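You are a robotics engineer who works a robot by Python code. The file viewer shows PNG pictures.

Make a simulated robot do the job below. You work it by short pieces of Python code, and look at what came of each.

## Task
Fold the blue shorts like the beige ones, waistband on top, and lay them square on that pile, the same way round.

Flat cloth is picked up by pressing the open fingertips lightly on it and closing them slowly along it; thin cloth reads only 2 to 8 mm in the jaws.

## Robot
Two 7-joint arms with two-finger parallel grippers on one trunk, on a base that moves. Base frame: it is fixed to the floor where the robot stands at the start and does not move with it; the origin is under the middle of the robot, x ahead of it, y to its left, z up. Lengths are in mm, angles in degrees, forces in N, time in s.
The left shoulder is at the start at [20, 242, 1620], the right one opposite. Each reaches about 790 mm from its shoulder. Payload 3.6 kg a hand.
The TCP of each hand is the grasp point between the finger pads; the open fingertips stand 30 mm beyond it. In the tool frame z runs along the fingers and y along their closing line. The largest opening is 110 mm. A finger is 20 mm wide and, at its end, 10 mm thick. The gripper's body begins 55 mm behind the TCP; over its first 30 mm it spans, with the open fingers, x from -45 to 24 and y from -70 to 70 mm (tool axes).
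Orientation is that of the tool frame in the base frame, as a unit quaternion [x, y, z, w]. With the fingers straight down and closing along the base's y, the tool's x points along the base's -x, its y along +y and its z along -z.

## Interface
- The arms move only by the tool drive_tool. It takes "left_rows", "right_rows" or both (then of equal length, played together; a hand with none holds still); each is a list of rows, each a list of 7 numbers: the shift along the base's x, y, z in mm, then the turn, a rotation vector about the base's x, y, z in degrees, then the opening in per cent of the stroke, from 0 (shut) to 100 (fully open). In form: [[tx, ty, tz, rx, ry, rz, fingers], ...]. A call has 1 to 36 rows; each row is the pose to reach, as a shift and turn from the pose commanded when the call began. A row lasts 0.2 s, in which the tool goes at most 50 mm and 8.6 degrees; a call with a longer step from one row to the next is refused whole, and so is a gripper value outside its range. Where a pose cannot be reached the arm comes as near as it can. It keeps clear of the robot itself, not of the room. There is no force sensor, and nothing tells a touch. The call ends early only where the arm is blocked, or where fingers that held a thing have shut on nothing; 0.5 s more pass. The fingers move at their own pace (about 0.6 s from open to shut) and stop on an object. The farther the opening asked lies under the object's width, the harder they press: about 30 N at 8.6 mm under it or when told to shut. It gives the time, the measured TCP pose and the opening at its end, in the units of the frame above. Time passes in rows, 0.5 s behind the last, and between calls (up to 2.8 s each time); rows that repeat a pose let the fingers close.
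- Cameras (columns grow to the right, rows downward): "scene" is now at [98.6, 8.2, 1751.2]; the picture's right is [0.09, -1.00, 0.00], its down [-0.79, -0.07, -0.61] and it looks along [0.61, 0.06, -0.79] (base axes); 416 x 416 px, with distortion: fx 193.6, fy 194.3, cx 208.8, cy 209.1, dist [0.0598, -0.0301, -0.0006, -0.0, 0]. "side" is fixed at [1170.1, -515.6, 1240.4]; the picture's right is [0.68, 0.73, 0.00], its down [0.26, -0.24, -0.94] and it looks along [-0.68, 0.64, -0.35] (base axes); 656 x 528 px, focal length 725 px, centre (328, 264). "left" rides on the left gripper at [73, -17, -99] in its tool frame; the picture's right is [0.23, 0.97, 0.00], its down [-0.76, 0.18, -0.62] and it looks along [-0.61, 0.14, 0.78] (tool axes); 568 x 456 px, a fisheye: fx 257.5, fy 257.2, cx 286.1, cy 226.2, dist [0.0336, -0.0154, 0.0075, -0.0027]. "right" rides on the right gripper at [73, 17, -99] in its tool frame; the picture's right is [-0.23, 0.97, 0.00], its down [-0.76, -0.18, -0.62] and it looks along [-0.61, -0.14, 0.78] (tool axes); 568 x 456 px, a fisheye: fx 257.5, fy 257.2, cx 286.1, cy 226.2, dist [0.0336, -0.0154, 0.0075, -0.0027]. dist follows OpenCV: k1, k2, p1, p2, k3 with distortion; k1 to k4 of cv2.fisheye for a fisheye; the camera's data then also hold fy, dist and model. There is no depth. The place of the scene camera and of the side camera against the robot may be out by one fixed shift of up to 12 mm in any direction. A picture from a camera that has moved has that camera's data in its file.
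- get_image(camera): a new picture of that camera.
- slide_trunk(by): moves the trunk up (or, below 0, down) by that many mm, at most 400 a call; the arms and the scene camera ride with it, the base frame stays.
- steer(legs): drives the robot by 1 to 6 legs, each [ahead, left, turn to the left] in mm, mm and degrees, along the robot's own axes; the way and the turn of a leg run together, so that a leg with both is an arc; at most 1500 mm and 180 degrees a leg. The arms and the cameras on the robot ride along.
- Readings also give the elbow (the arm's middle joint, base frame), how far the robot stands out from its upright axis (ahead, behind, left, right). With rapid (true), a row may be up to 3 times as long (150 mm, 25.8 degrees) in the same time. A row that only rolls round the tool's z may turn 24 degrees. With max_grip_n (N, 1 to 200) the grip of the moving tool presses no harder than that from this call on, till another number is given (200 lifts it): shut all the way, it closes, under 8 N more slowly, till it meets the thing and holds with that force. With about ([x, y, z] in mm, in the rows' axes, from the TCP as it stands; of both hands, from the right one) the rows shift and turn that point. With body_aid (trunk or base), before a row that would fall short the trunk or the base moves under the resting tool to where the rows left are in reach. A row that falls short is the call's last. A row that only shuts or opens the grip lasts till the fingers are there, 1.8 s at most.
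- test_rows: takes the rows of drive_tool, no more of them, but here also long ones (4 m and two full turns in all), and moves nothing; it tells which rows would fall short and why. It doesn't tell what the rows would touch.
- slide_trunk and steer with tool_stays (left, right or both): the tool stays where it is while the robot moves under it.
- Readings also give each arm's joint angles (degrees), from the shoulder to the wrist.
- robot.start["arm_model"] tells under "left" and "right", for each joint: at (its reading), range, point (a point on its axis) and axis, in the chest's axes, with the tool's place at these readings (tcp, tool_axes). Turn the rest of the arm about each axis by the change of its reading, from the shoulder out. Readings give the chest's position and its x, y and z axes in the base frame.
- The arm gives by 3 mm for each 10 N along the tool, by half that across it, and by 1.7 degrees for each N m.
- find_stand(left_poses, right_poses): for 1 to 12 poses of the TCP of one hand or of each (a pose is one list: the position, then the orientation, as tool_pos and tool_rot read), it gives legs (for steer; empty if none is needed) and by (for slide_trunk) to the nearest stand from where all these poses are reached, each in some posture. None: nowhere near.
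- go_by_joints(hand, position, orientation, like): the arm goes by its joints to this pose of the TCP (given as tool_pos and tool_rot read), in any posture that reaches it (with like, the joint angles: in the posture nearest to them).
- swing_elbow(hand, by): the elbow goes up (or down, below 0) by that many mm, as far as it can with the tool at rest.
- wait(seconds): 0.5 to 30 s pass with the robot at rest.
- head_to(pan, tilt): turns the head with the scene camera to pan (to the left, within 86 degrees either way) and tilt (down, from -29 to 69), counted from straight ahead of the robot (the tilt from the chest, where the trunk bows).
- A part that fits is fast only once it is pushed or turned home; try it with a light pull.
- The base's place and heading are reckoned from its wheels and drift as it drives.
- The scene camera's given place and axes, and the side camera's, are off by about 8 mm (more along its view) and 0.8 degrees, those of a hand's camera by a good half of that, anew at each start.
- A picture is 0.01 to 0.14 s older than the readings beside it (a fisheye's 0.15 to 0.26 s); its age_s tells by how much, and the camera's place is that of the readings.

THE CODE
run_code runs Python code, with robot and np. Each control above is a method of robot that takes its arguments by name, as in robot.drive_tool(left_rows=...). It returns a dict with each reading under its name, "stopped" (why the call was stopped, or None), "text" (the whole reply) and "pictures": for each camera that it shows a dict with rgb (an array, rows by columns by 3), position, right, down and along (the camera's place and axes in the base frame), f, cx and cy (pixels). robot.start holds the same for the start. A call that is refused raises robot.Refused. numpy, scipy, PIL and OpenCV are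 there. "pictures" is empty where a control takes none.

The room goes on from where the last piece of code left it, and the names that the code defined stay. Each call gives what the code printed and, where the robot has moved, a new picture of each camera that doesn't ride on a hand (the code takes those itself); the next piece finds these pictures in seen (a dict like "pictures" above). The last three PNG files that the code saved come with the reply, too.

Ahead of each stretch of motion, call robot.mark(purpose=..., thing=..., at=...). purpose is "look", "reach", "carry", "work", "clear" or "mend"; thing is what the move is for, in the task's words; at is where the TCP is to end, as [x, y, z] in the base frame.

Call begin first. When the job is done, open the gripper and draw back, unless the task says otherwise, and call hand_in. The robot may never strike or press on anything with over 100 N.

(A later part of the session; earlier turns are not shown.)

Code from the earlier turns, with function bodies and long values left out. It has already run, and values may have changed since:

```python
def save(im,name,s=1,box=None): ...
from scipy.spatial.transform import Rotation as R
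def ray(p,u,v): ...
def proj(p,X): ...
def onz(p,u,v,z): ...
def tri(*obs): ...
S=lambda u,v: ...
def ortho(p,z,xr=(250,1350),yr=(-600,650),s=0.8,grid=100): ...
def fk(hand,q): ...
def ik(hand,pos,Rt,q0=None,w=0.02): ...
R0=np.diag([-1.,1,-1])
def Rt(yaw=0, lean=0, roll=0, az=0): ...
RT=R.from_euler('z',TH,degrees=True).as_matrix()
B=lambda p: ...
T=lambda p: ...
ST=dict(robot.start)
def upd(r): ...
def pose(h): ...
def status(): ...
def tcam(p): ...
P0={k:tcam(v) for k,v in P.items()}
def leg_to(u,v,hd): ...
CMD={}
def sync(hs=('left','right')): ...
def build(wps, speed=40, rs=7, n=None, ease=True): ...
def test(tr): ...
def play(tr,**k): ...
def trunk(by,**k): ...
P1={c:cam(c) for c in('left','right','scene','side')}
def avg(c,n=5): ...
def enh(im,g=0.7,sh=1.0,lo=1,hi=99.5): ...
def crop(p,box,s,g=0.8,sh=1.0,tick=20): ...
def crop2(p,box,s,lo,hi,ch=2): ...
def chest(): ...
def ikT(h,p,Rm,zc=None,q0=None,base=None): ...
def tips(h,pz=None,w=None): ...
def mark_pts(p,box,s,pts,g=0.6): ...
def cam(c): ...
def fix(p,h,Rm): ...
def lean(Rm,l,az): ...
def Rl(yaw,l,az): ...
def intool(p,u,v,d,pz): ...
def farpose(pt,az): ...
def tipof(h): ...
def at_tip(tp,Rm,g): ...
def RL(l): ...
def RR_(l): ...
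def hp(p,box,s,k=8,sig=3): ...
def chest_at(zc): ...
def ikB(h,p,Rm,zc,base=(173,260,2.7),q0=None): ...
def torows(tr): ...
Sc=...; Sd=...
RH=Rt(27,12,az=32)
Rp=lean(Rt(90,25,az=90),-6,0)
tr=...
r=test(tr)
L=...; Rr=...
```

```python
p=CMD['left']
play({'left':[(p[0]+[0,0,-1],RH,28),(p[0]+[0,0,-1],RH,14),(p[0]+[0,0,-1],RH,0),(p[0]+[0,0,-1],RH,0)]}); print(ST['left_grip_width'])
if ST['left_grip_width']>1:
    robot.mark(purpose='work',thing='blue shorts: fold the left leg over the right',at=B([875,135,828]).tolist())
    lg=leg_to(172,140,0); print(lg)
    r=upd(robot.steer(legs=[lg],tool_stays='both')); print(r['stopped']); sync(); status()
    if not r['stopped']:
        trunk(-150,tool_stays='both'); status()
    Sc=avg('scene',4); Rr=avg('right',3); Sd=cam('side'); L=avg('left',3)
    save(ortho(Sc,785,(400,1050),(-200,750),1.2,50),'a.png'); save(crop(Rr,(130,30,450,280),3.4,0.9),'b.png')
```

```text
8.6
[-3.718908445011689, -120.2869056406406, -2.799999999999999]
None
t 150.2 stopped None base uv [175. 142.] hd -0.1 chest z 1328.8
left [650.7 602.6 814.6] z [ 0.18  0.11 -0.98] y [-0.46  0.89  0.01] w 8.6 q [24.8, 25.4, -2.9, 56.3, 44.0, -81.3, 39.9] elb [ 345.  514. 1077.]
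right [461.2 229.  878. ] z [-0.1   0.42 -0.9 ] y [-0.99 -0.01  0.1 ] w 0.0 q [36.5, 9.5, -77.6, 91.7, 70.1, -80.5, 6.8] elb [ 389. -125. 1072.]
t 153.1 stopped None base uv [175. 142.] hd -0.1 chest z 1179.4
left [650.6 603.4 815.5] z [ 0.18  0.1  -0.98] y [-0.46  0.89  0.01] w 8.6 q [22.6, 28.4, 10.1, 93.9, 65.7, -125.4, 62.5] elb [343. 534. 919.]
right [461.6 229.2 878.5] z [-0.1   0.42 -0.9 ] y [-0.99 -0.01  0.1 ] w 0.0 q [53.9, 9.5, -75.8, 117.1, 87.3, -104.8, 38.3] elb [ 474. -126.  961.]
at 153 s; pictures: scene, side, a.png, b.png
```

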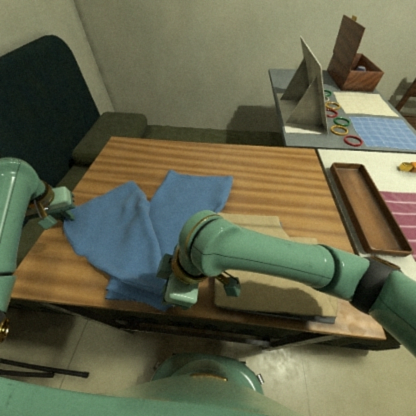

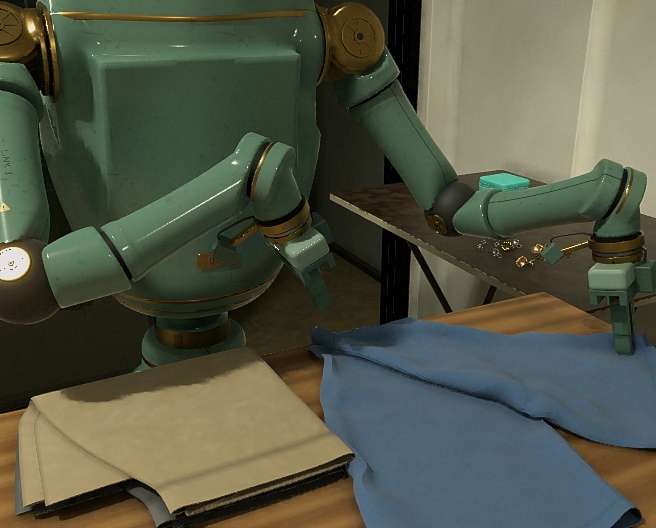

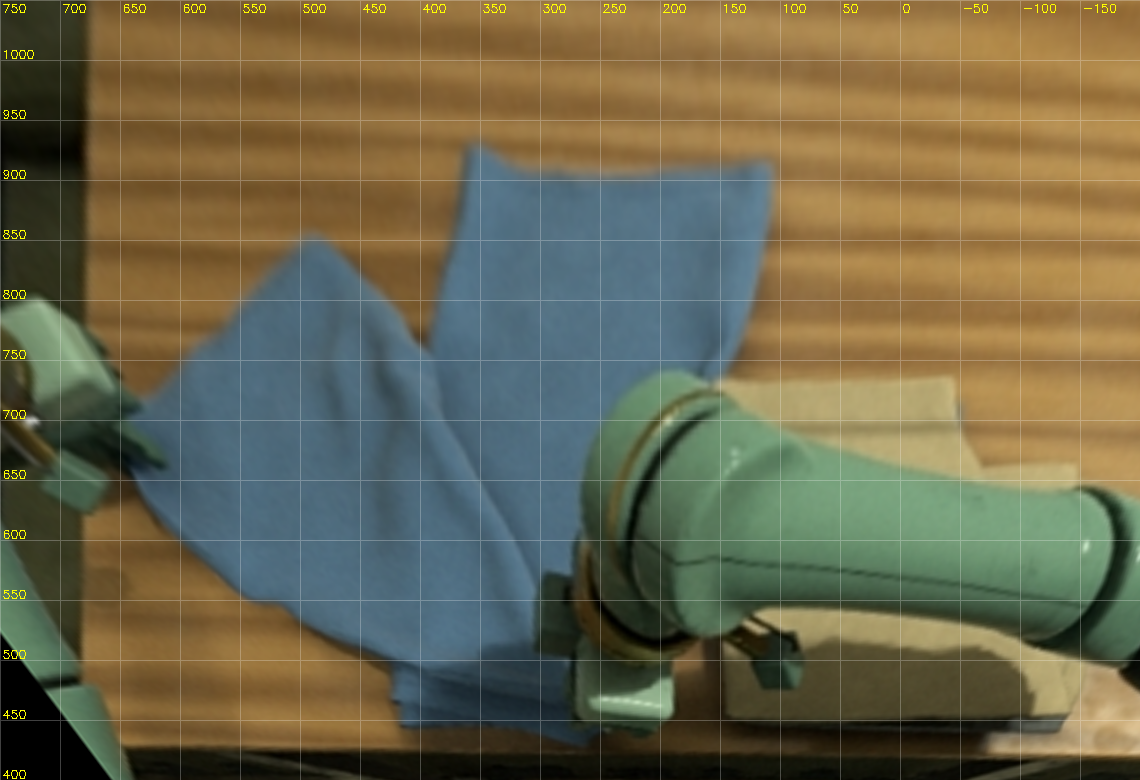

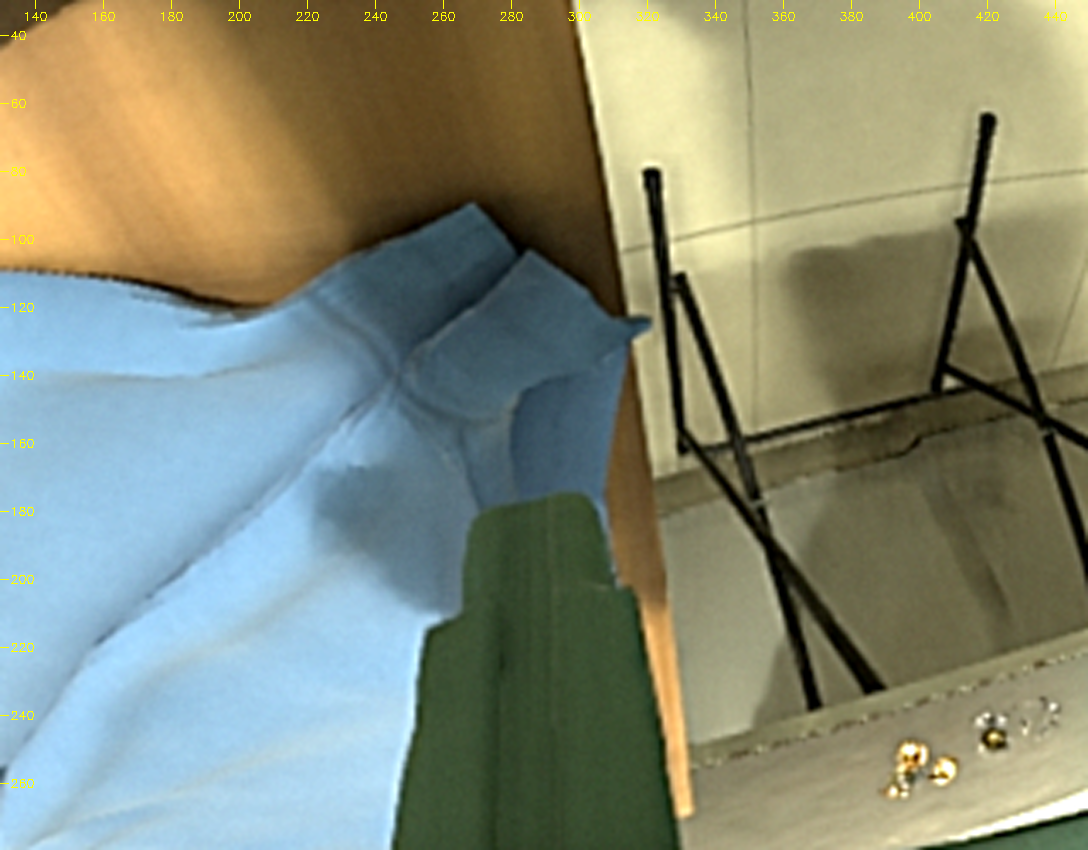

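```python
Rp=lean(Rt(90,33,az=90),-3,0)
trp=build({'right':[at_tip([452,280,830],Rp,0),at_tip([450,290,787],Rp,0)]},speed=22)
H0=tipof('left'); print(H0)
o=np.array([470,250,0.]); ea=np.array([.875,.485,0]); ep=np.array([-.485,.875,0])
wl=[]
for s,al,rad,ln,az,yaw in [(0.12,336,235,18,25,22),(0.28,335,270,32,15,14),(0.5,328,280,45,0,2),(0.7,320,290,45,-15,-8),(0.87,315,298,43,-22,-15),(0.965,312,305,42,-24,-18)]:
    th=np.pi*s; tp=o+al*ea+rad*np.cos(th)*ep+[0,0,785+rad*np.sin(th)]
    wl.append(at_tip(tp,Rt(yaw,ln,az=az),0)); print(tp.round())
trf=build({'left':wl},speed=34,rs=6); print(len(trf['left']))
n1=len(trp['right']); n2=len(trf['left'])
test({'right':trp['right']+[trp['right'][-1]]*n2,'left':[CMD['left']]*n1+trf['left']})
```

```text
[656.0153232  606.54401706 786.15066855]
[658. 604. 872.]
[680. 563. 993.]
[ 757.  409. 1065.]
[ 833.  256. 1020.]
[878. 163. 903.]
[890. 136. 818.]
25
every row is in reach
at 153 s; pictures: scene, side
```

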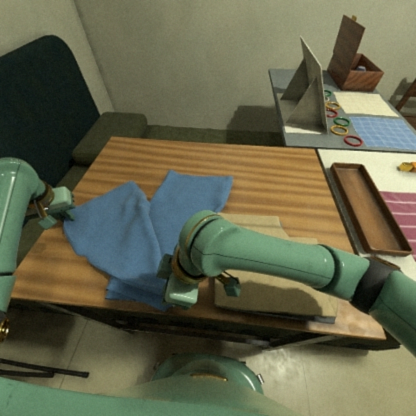

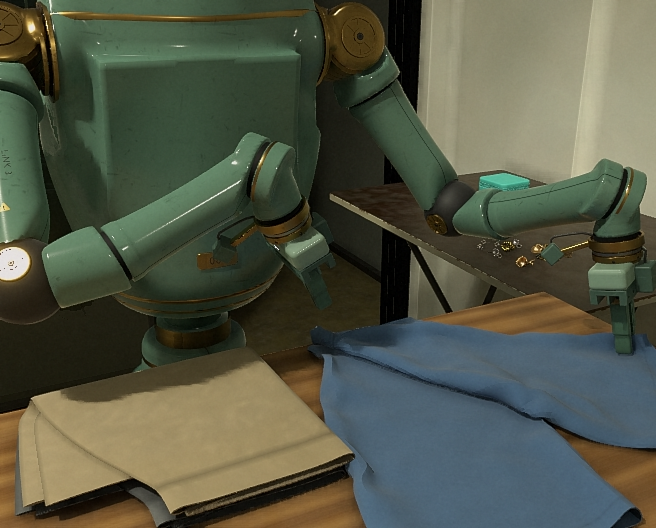

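```python
robot.mark(purpose='work',thing='blue shorts: steady the waistband and fold the left leg over the right',at=B(wl[-1][0]).tolist())
play(trp); print(pose('right')[0]-CMD['right'][0])
play(trf); status()
Sc=avg('scene',4); Rr=avg('right',3); Sd=cam('side'); L=avg('left',3)
save(ortho(Sc,790,(400,1050),(-100,650),1.4,50),'a.png'); save(crop(Sd,(280,230,656,528),3,0.8),'b.png'); save(enh(L['rgb']),'c.png',2)
```

```text
[-0.46197419 -0.27210355  1.67436403]
t 159.9 stopped None base uv [175. 142.] hd -0.1 chest z 1178.6
left [871.5 143.3 840.1] z [ 0.62 -0.27 -0.74] y [ 0.33  0.94 -0.07] w 8.9 q [60.4, -3.5, -43.6, 48.0, 37.6, -58.2, 34.5] elb [506. 343. 999.]
right [451.  273.6 813.8] z [-0.04  0.55 -0.84] y [-1.   -0.    0.05] w 0.0 q [41.7, 7.0, -77.8, 108.4, 65.1, -87.0, 22.5] elb [ 424. -112.  916.]
at 160 s; pictures: scene, side, a.png, b.png, c.png
```

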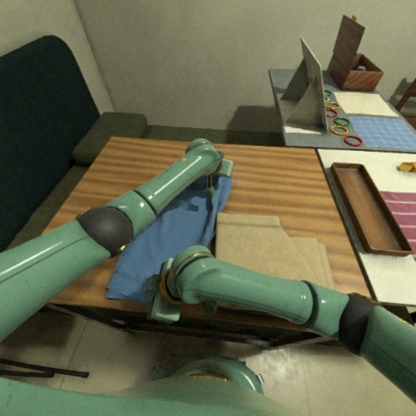

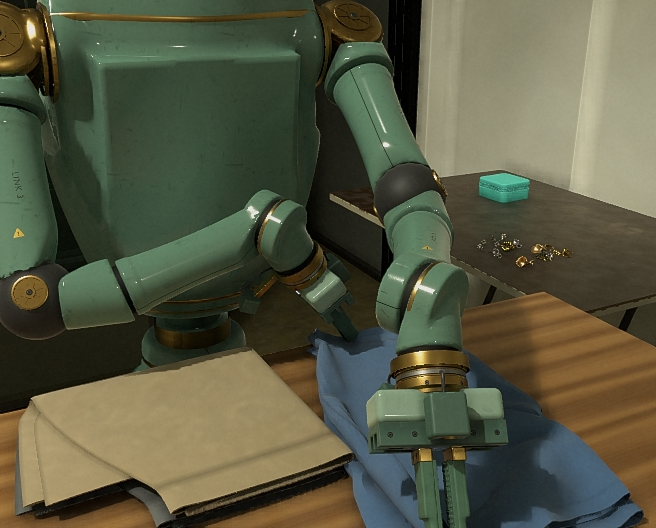

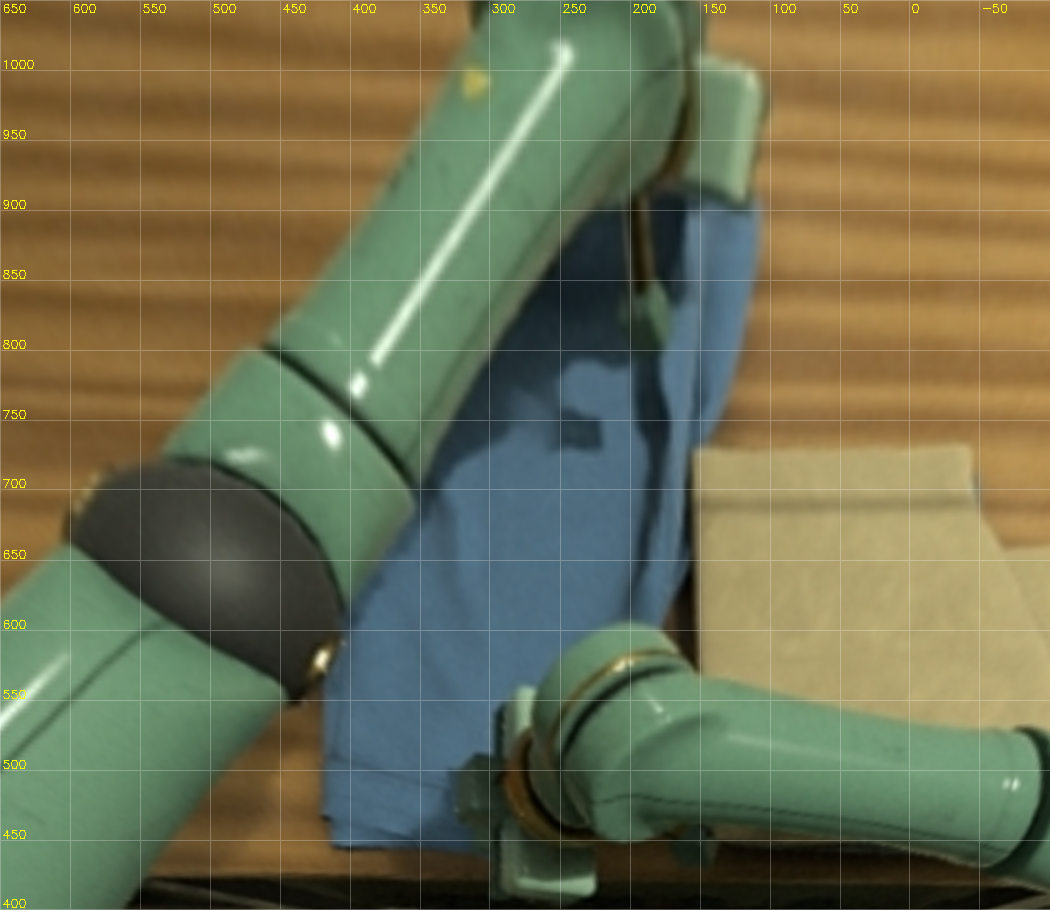

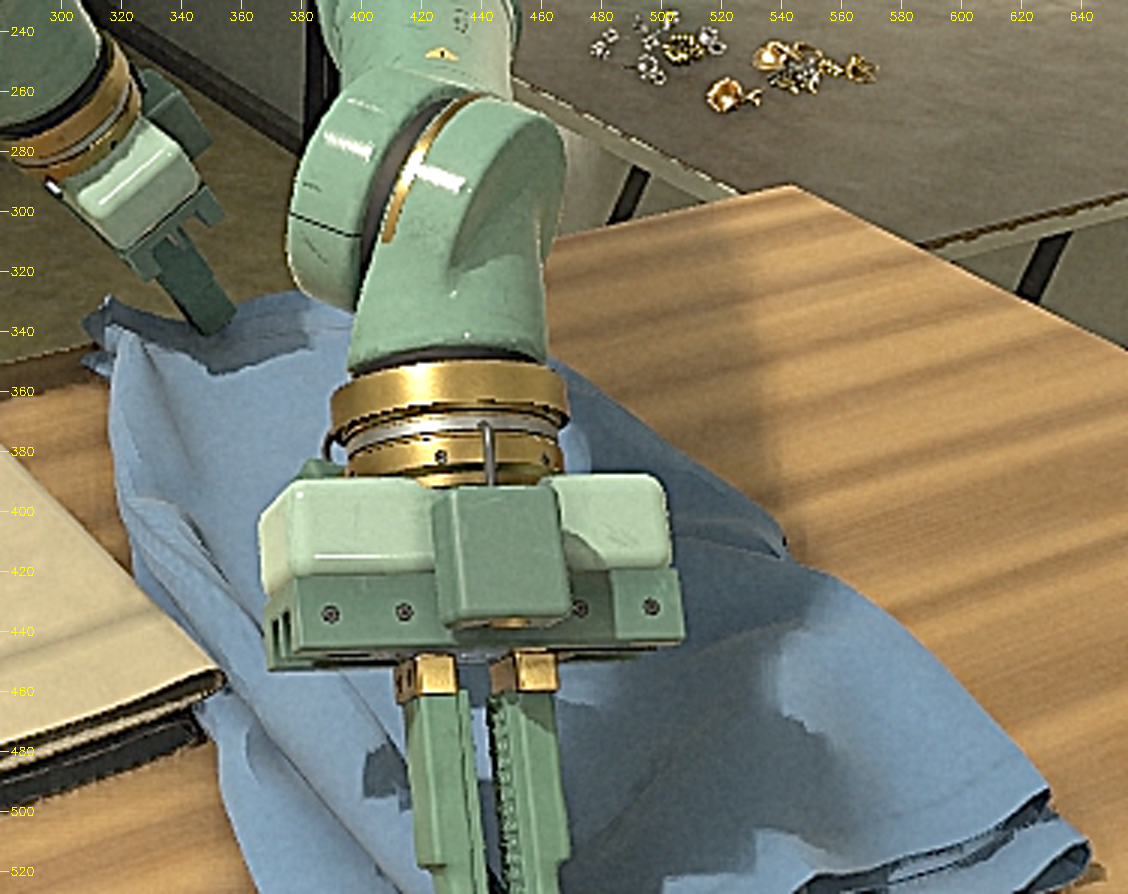

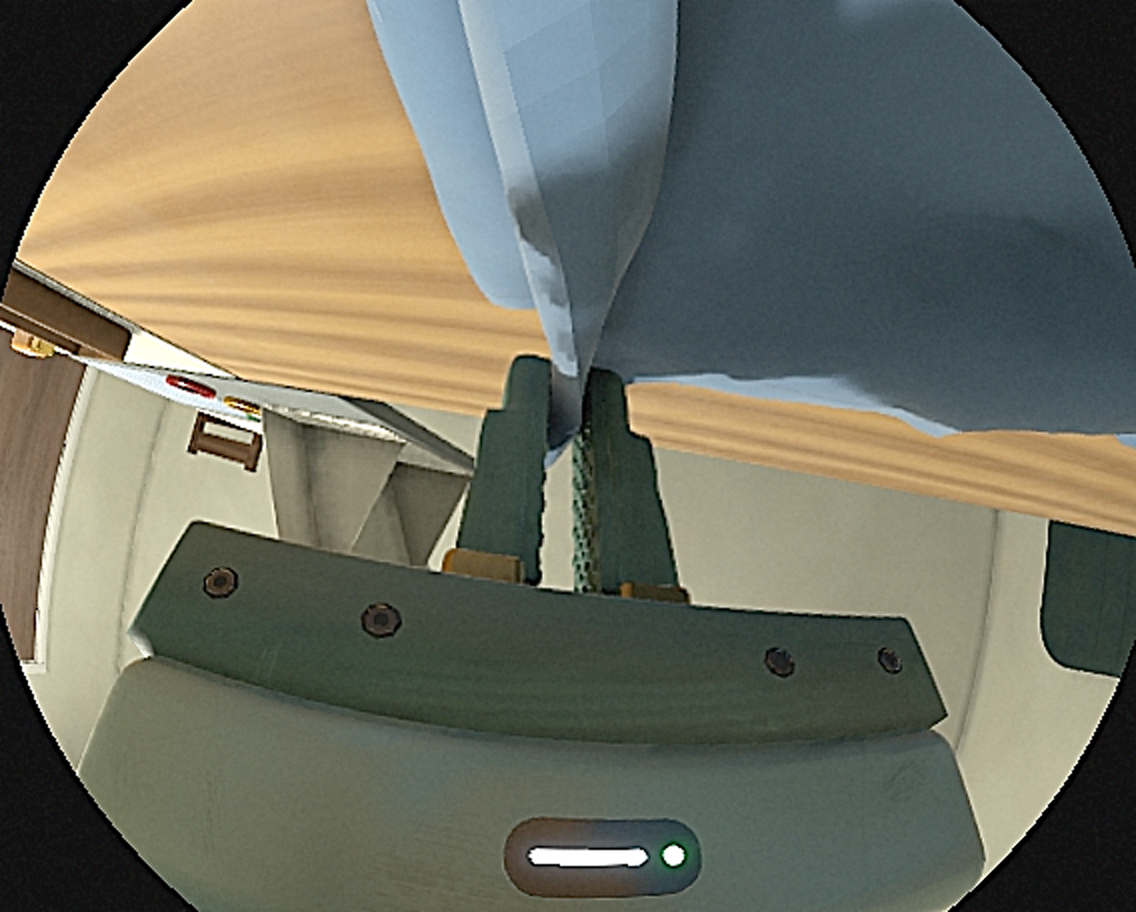

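```python
Rm=CMD['left'][1]
p=at_tip([893,126,803],Rm,0)
robot.mark(purpose='clear',thing='left leg hem of the blue shorts',at=B([850,140,900]).tolist())
play({'left':[((p[0]+CMD['left'][0])/2,Rm,0),(p[0],Rm,0),(p[0],Rm,36)]})
robot.mark(purpose='reach',thing='folded waistband of the blue shorts',at=B([490,440,925]).tolist())
RLw=Rt(-90,15,az=-90); RRw=Rt(90,18,az=90)
tr=build({'left':[at_tip([880,128,865],Rm,42),at_tip([720,290,915],Rt(-50,28,az=-45),50),at_tip([520,450,900],RLw,55)],
          'right':[at_tip([452,278,825],Rp,0),at_tip([470,220,870],Rt(90,25,az=90),30),at_tip([485,170,885],RRw,55)]},speed=42,rs=7)
r=test(tr)
if 'every row' in r['text']:
    play(tr); status()
    Sc=avg('scene',4); Rr=avg('right',3); Sd=cam('side'); L=avg('left',3)
    save(ortho(Sc,790,(400,1050),(-100,650),1.4,50),'a.png'); save(crop(Sd,(280,230,656,528),3,0.8),'b.png'); save(np.hstack([enh(L['rgb'][:330,60:510]),enh(Rr['rgb'][:330,60:510])]),'c.png',1.6)
```

```text
every row is in reach
t 164.8 stopped None base uv [175. 142.] hd -0.1 chest z 1178.8
left [520.8 456.5 928. ] z [ 0.   -0.26 -0.96] y [1. 0. 0.] w 61.1 q [13.3, 70.9, -8.4, 130.7, 118.8, -108.2, -12.9] elb [ 288.  675. 1073.]
right [484.4 160.8 913. ] z [ 0.    0.31 -0.95] y [-1.  0. -0.] w 59.1 q [63.6, 18.4, -75.7, 126.9, 97.3, -113.2, 45.9] elb [ 501. -173. 1006.]
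at 165 s; pictures: scene, side, a.png, b.png, c.png
```

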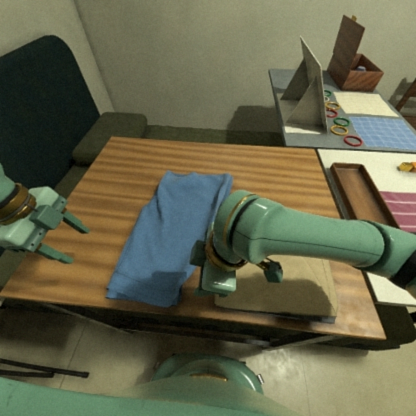

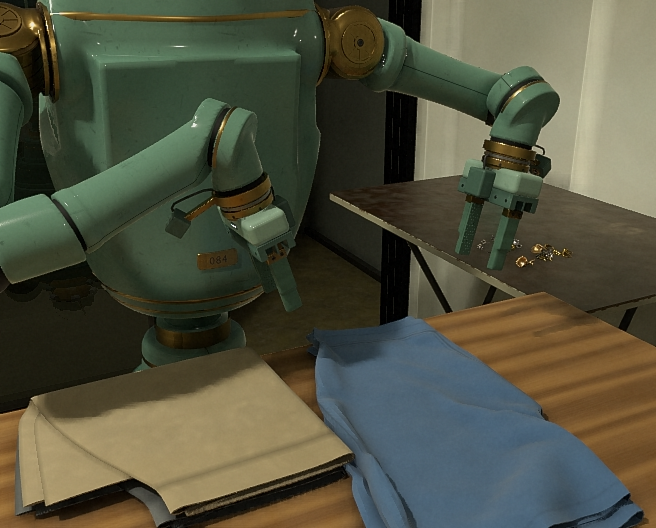

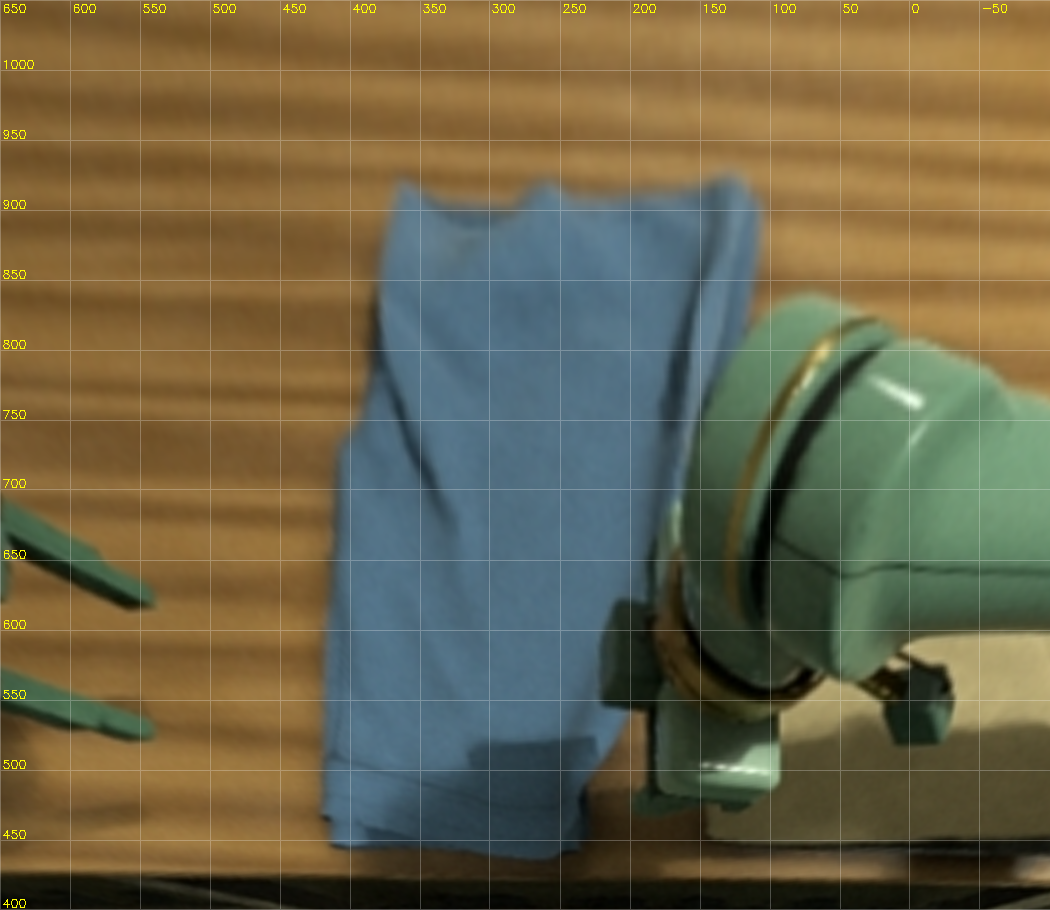

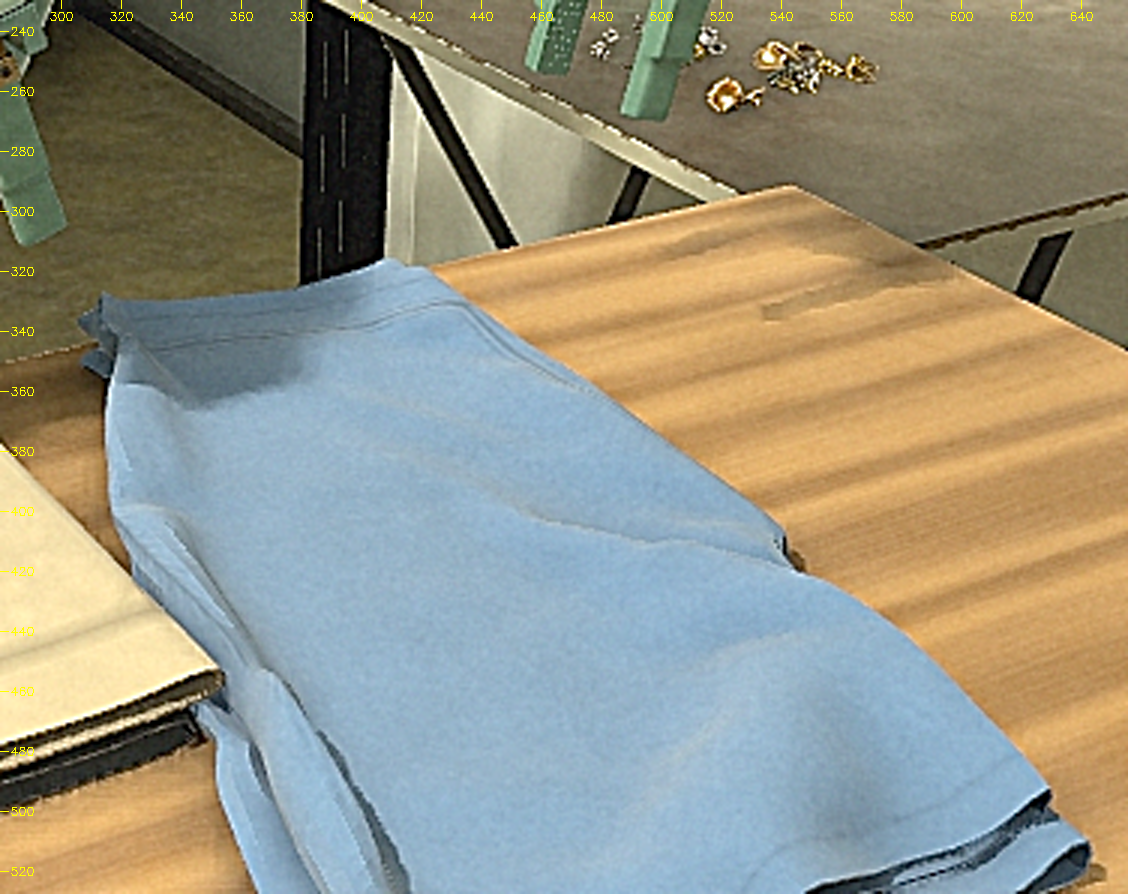

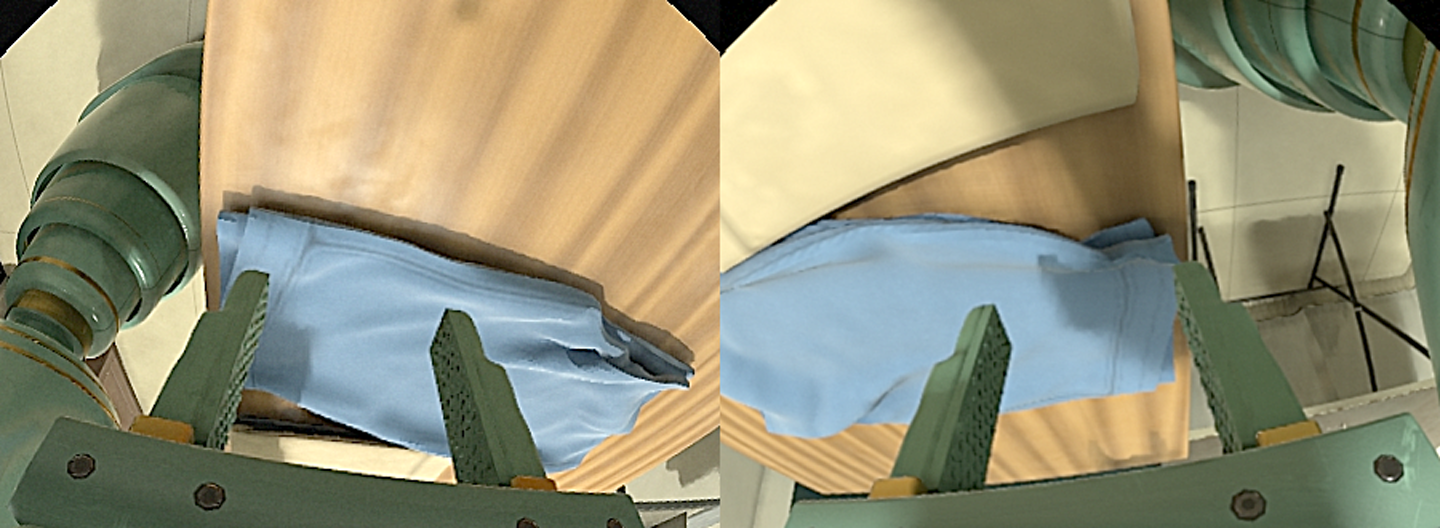

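```python
P9={'scene':Sc,'side':Sd,'right':Rr,'left':L}
save(np.hstack([ortho(L,795,(400,600),(330,470),4,20),ortho(Rr,792,(400,600),(190,330),4,20)]),'a.png')
# beige pair from the earlier right-hand pictures (above the pile)
Pb=fix(P1['right'],'right',Rt(2.5)); Pa=fix(P0['right'],'right',RT.T@R0)
save(ortho(Pa,803,(400,780),(-220,200),2.5,50),'b.png')
print('far-left',tri((Pa,371,239),(Sd,355,455-7)))
print('waist right',tri((Pa,288,238),(Sd,171,514-7)))
print('near-left',tri((Pa,395.5,130),(Sd,250,347-7)))
print('near-right',tri((Pa,245,120),(Sd,31,398-7)))
print('hem upper',tri((Pa,242.5,212.5),(Sd,46,505-7)),'hem lower',tri((Pa,233.5,207),(Sd,23,506-7)))
print('C top',tri((L,196,132),(Sd,407,316-7)))
```

```text
far-left (array([715.5, 153.1, 805. ]), [6.5, 6.5])
waist right (array([725.5, -42.3, 805.6]), [4.4, 4.4])
near-left (array([450.3, 135.4, 811.2]), [3.0, 3.0])
near-right (array([ 459. , -135.1,  808. ]), [4.8, 4.8])
hem upper (array([ 661.2, -143.2,  804. ]), [3.2, 3.2]) hem lower (array([ 649.8, -162.5,  801.4]), [3.1, 3.1])
C top (array([429. , 396.5, 789.2]), [6.4, 6.4])
at 165 s; pictures: a.png, b.png
```

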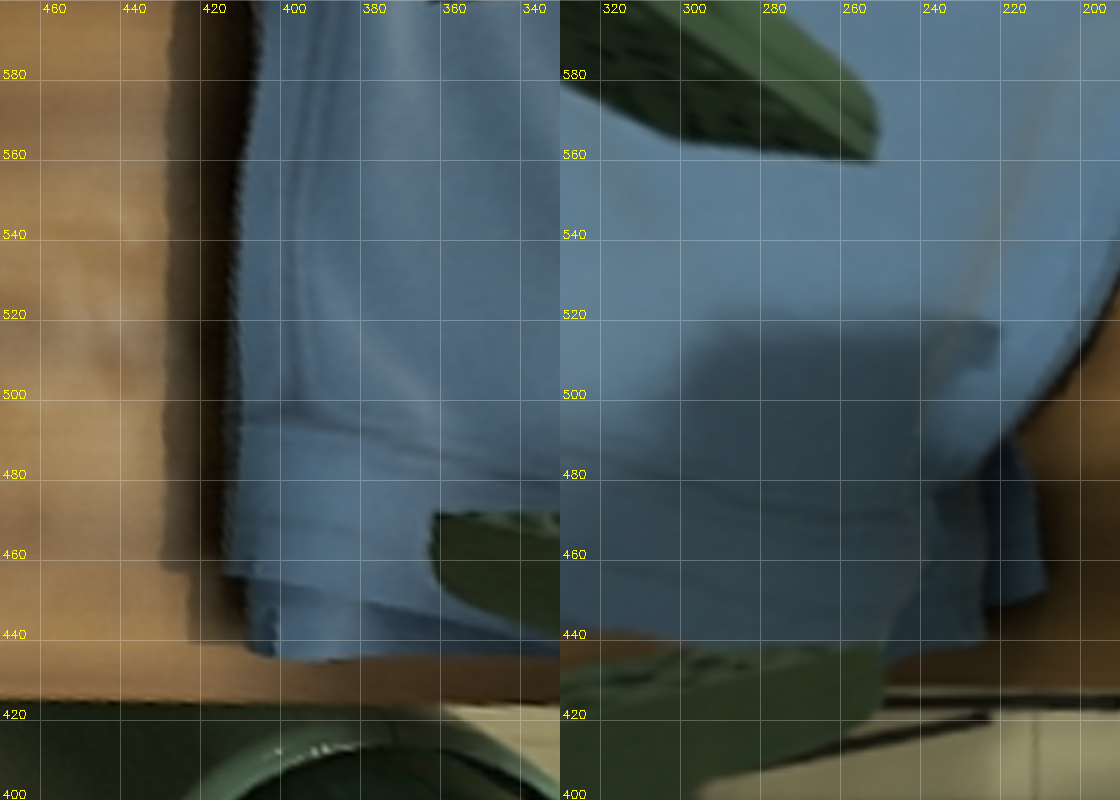

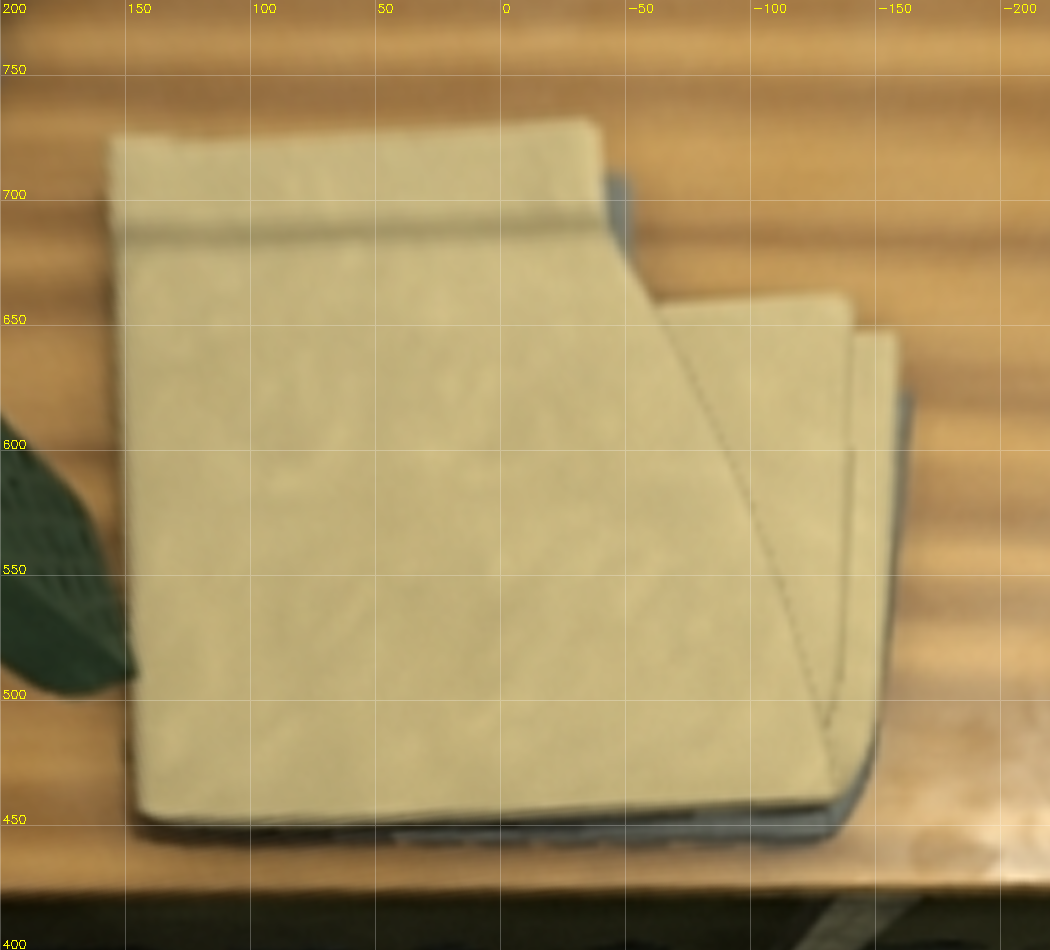

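```python
robot.mark(purpose='reach',thing='folded waistband of the blue shorts',at=B([457,394,811]).tolist())
trunk(150,tool_stays='both')
def WL(l,s=6): return lean(Rt(-90,s,az=-90),l,0)
def WR(l,s=6): return lean(Rt(90,s,az=90),l,0)
tr=build({'left':[at_tip([460,394,830],WL(6),46),at_tip([460.5,392,800],WL(6),46)],'right':[at_tip([458,244,830],WR(6),43),at_tip([458.5,247,800],WR(6),43)]},speed=30)
r=test(tr)
if 'every row' in r['text']:
    play(tr); status()
    Rr=avg('right',3); L=avg('left',3)
    save(np.hstack([ortho(L,780,(400,540),(340,460),5,20),ortho(Rr,780,(400,540),(180,300),5,20)]),'a.png')
    save(np.hstack([crop(L,(170,70,400,270),3,0.9),crop(Rr,(170,70,400,270),3,0.9)]),'b.png')
```

```text
every row is in reach
t 169.1 stopped None base uv [175. 142.] hd -0.1 chest z 1328.5
left [457.1 395.4 829.8] z [ 0.1  -0.1  -0.99] y [ 0.99 -0.01  0.1 ] w 51.8 q [-7.2, 37.6, -26.2, 112.1, 56.2, -90.8, -30.1] elb [ 195.  563. 1072.]
right [455.7 243.7 829.7] z [ 0.1   0.1  -0.99] y [-0.99 -0.   -0.1 ] w 48.8 q [37.2, -3.1, -88.2, 78.2, 56.7, -92.5, 21.4] elb [ 387.  -56. 1072.]
at 169 s; pictures: scene, side, a.png, b.png
```

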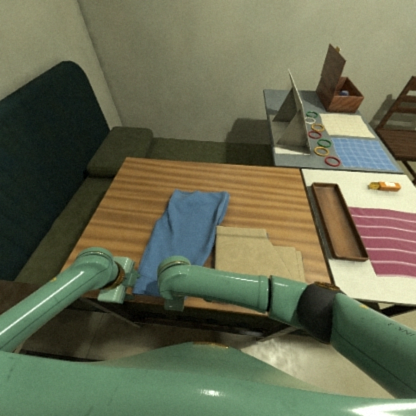

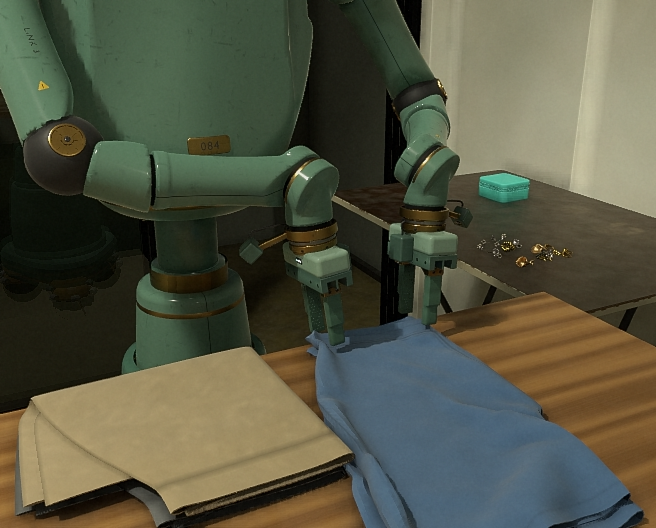

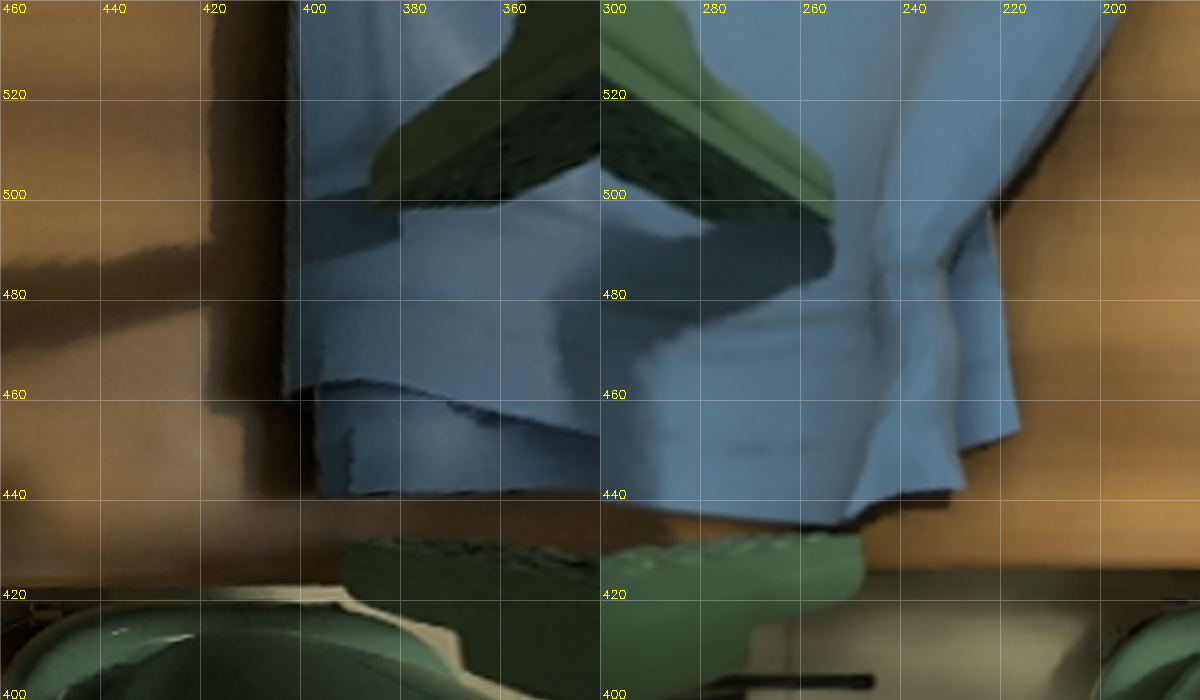

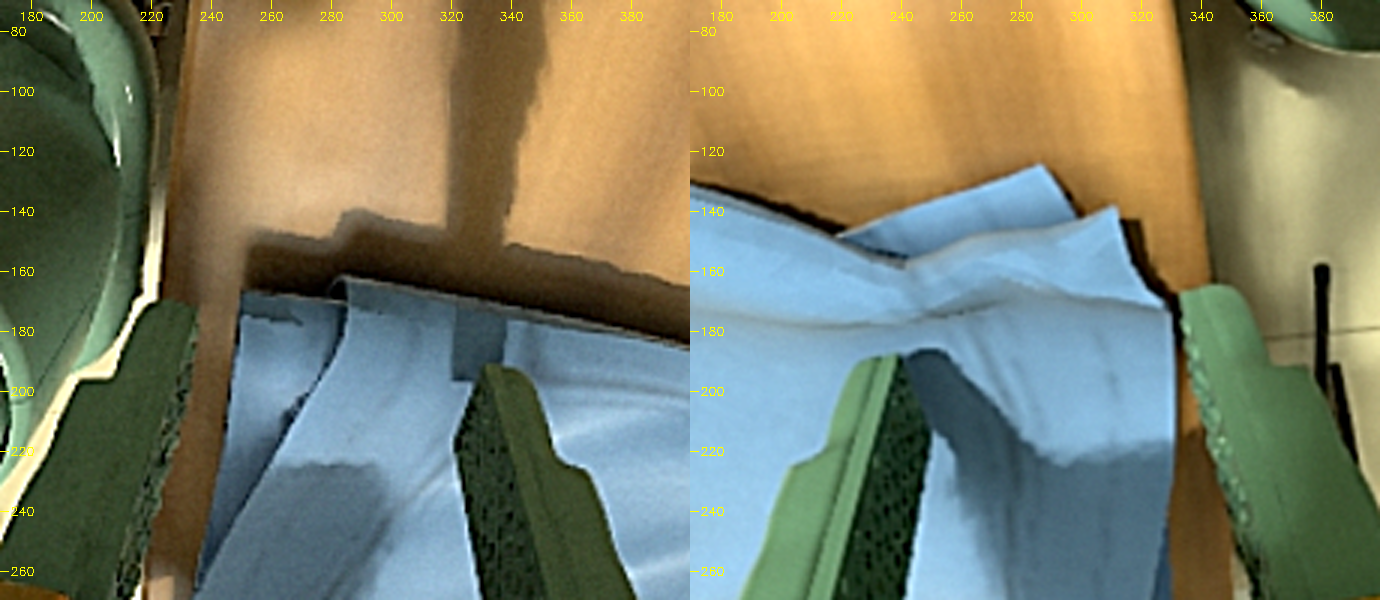

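```python
def scoop(Wf,uc,v,g0,z0=781.5,z1=780.5,n=7,l0=6,l1=14,keep=0.8):
    rows=[at_tip([uc,v,790],Wf(l0),g0),at_tip([uc,v,z0],Wf(l0),g0)]
    for s in np.linspace(0,1,n+1)[1:]:
        rows.append(at_tip([uc+keep*s*(g0*1.1-6)/2,v,z0+(z1-z0)*s],Wf(l0+(l1-l0)*s**1.5),g0*(1-s)))
    return rows+[rows[-1]]
tr={'left':scoop(WL,463,391,46),'right':scoop(WR,456.5,247,43)}
r=test(tr)
if 'every row' in r['text']:
    play(tr); status()
    print([ (pose(h)[0]-CMD[h][0]).round(1) for h in('left','right')])
    Rr=avg('right',3); L=avg('left',3); Sd=cam('side')
    save(np.hstack([crop(L,(170,70,400,290),3,0.9),crop(Rr,(170,70,400,290),3,0.9)]),'b.png'); save(crop(Sd,(280,260,480,400),5,0.8),'a.png')
```

```text
every row is in reach
t 171.3 stopped None base uv [175. 142.] hd -0.1 chest z 1328.8
left [472.1 393.6 813. ] z [ 0.24 -0.11 -0.96] y [ 0.97 -0.    0.24] w 5.6 q [-8.9, 36.2, -26.8, 109.1, 44.6, -77.5, -35.2] elb [ 185.  556. 1069.]
right [464.  245.6 812.8] z [ 0.24  0.11 -0.96] y [-0.97 -0.01 -0.24] w 6.6 q [36.0, -3.7, -91.6, 75.8, 45.2, -87.2, 23.0] elb [ 380.  -52. 1068.]
[array([-1.5, -0.6,  3.6]), array([-1.8,  1.7,  3.4])]
at 171 s; pictures: scene, side, b.png, a.png
```

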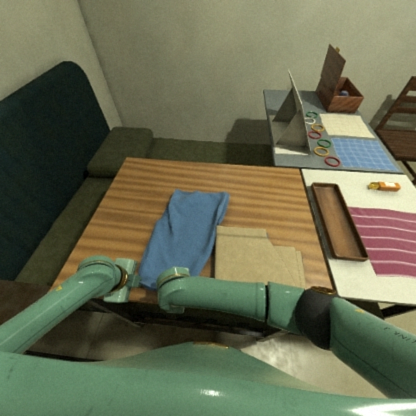

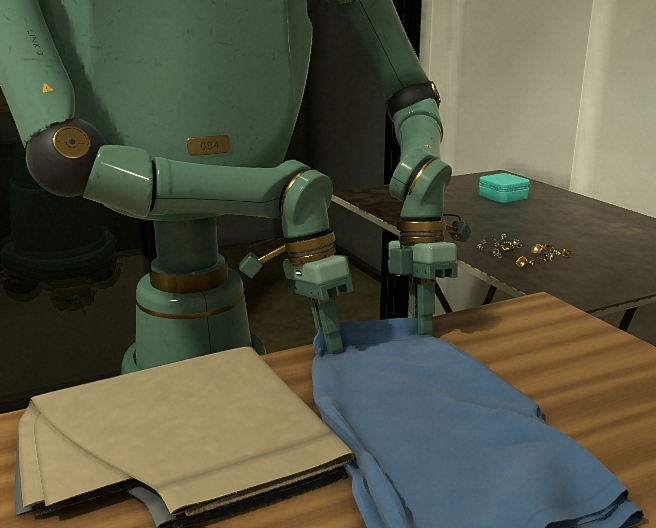

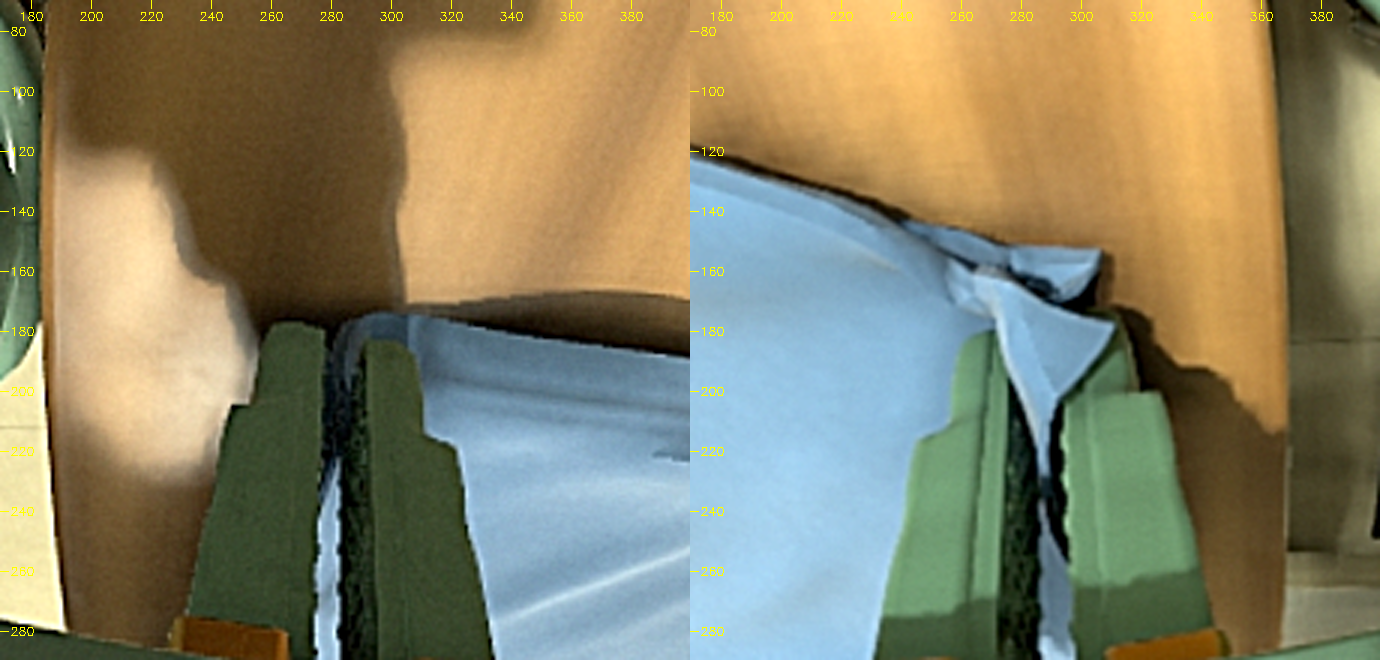

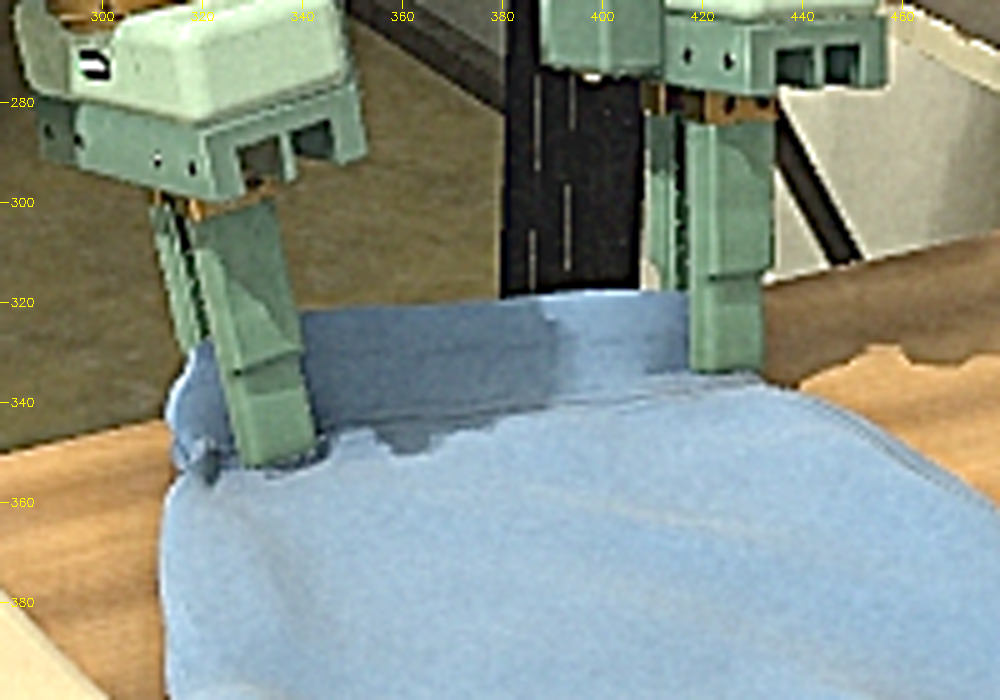

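```python
TL,TR=tipof('left'),tipof('right'); print(TL,TR)
def both(du,dv,z,l,s=6):
    return at_tip([TL[0]+du,TL[1]+dv,z],WL(l,s),0), at_tip([TR[0]+du,TR[1]+dv,z],WR(l,s),0)
def both_tr(pts,**k):
    w=[both(*p) for p in pts]; return build({'left':[a for a,b in w],'right':[b for a,b in w]},**k)
robot.mark(purpose='work',thing='blue shorts: fold the waistband over the legs',at=B([745,300,840]).tolist())
tr=both_tr([(0,5,810,14),(-8,55,865,12),(-12,100,920,10)],speed=24)
r=test(tr)
if 'every row' in r['text']:
    play(tr); status()
    Rr=avg('right',2); L=avg('left',2); Sd=cam('side'); Sc=avg('scene',3)
    save(np.hstack([crop(L,(120,0,500,290),2,0.9),crop(Rr,(70,0,450,290),2,0.9)]),'b.png'); save(crop(Sd,(300,180,656,528),2.8,0.8),'a.png');save(ortho(Sc,790,(400,1050),(-100,650),1.2,50),'c.png')
```

```text
[480.84 391.   780.5 ] [473.02 247.   780.5 ]
every row is in reach
t 174.1 stopped None base uv [175. 142.] hd -0.1 chest z 1329.3
left [463.7 494.6 950.7] z [ 0.17 -0.1  -0.98] y [0.98 0.   0.17] w 5.6 q [-19.8, 62.7, -4.5, 127.4, 76.7, -86.4, -30.2] elb [ 184.  659. 1184.]
right [455.7 343.6 949.1] z [ 0.18  0.11 -0.98] y [-0.98 -0.   -0.18] w 5.0 q [54.2, -20.3, -93.7, 75.2, 74.0, -103.3, 38.4] elb [ 430.   34. 1150.]
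at 174 s; pictures: scene, side, b.png, a.png, c.png
```

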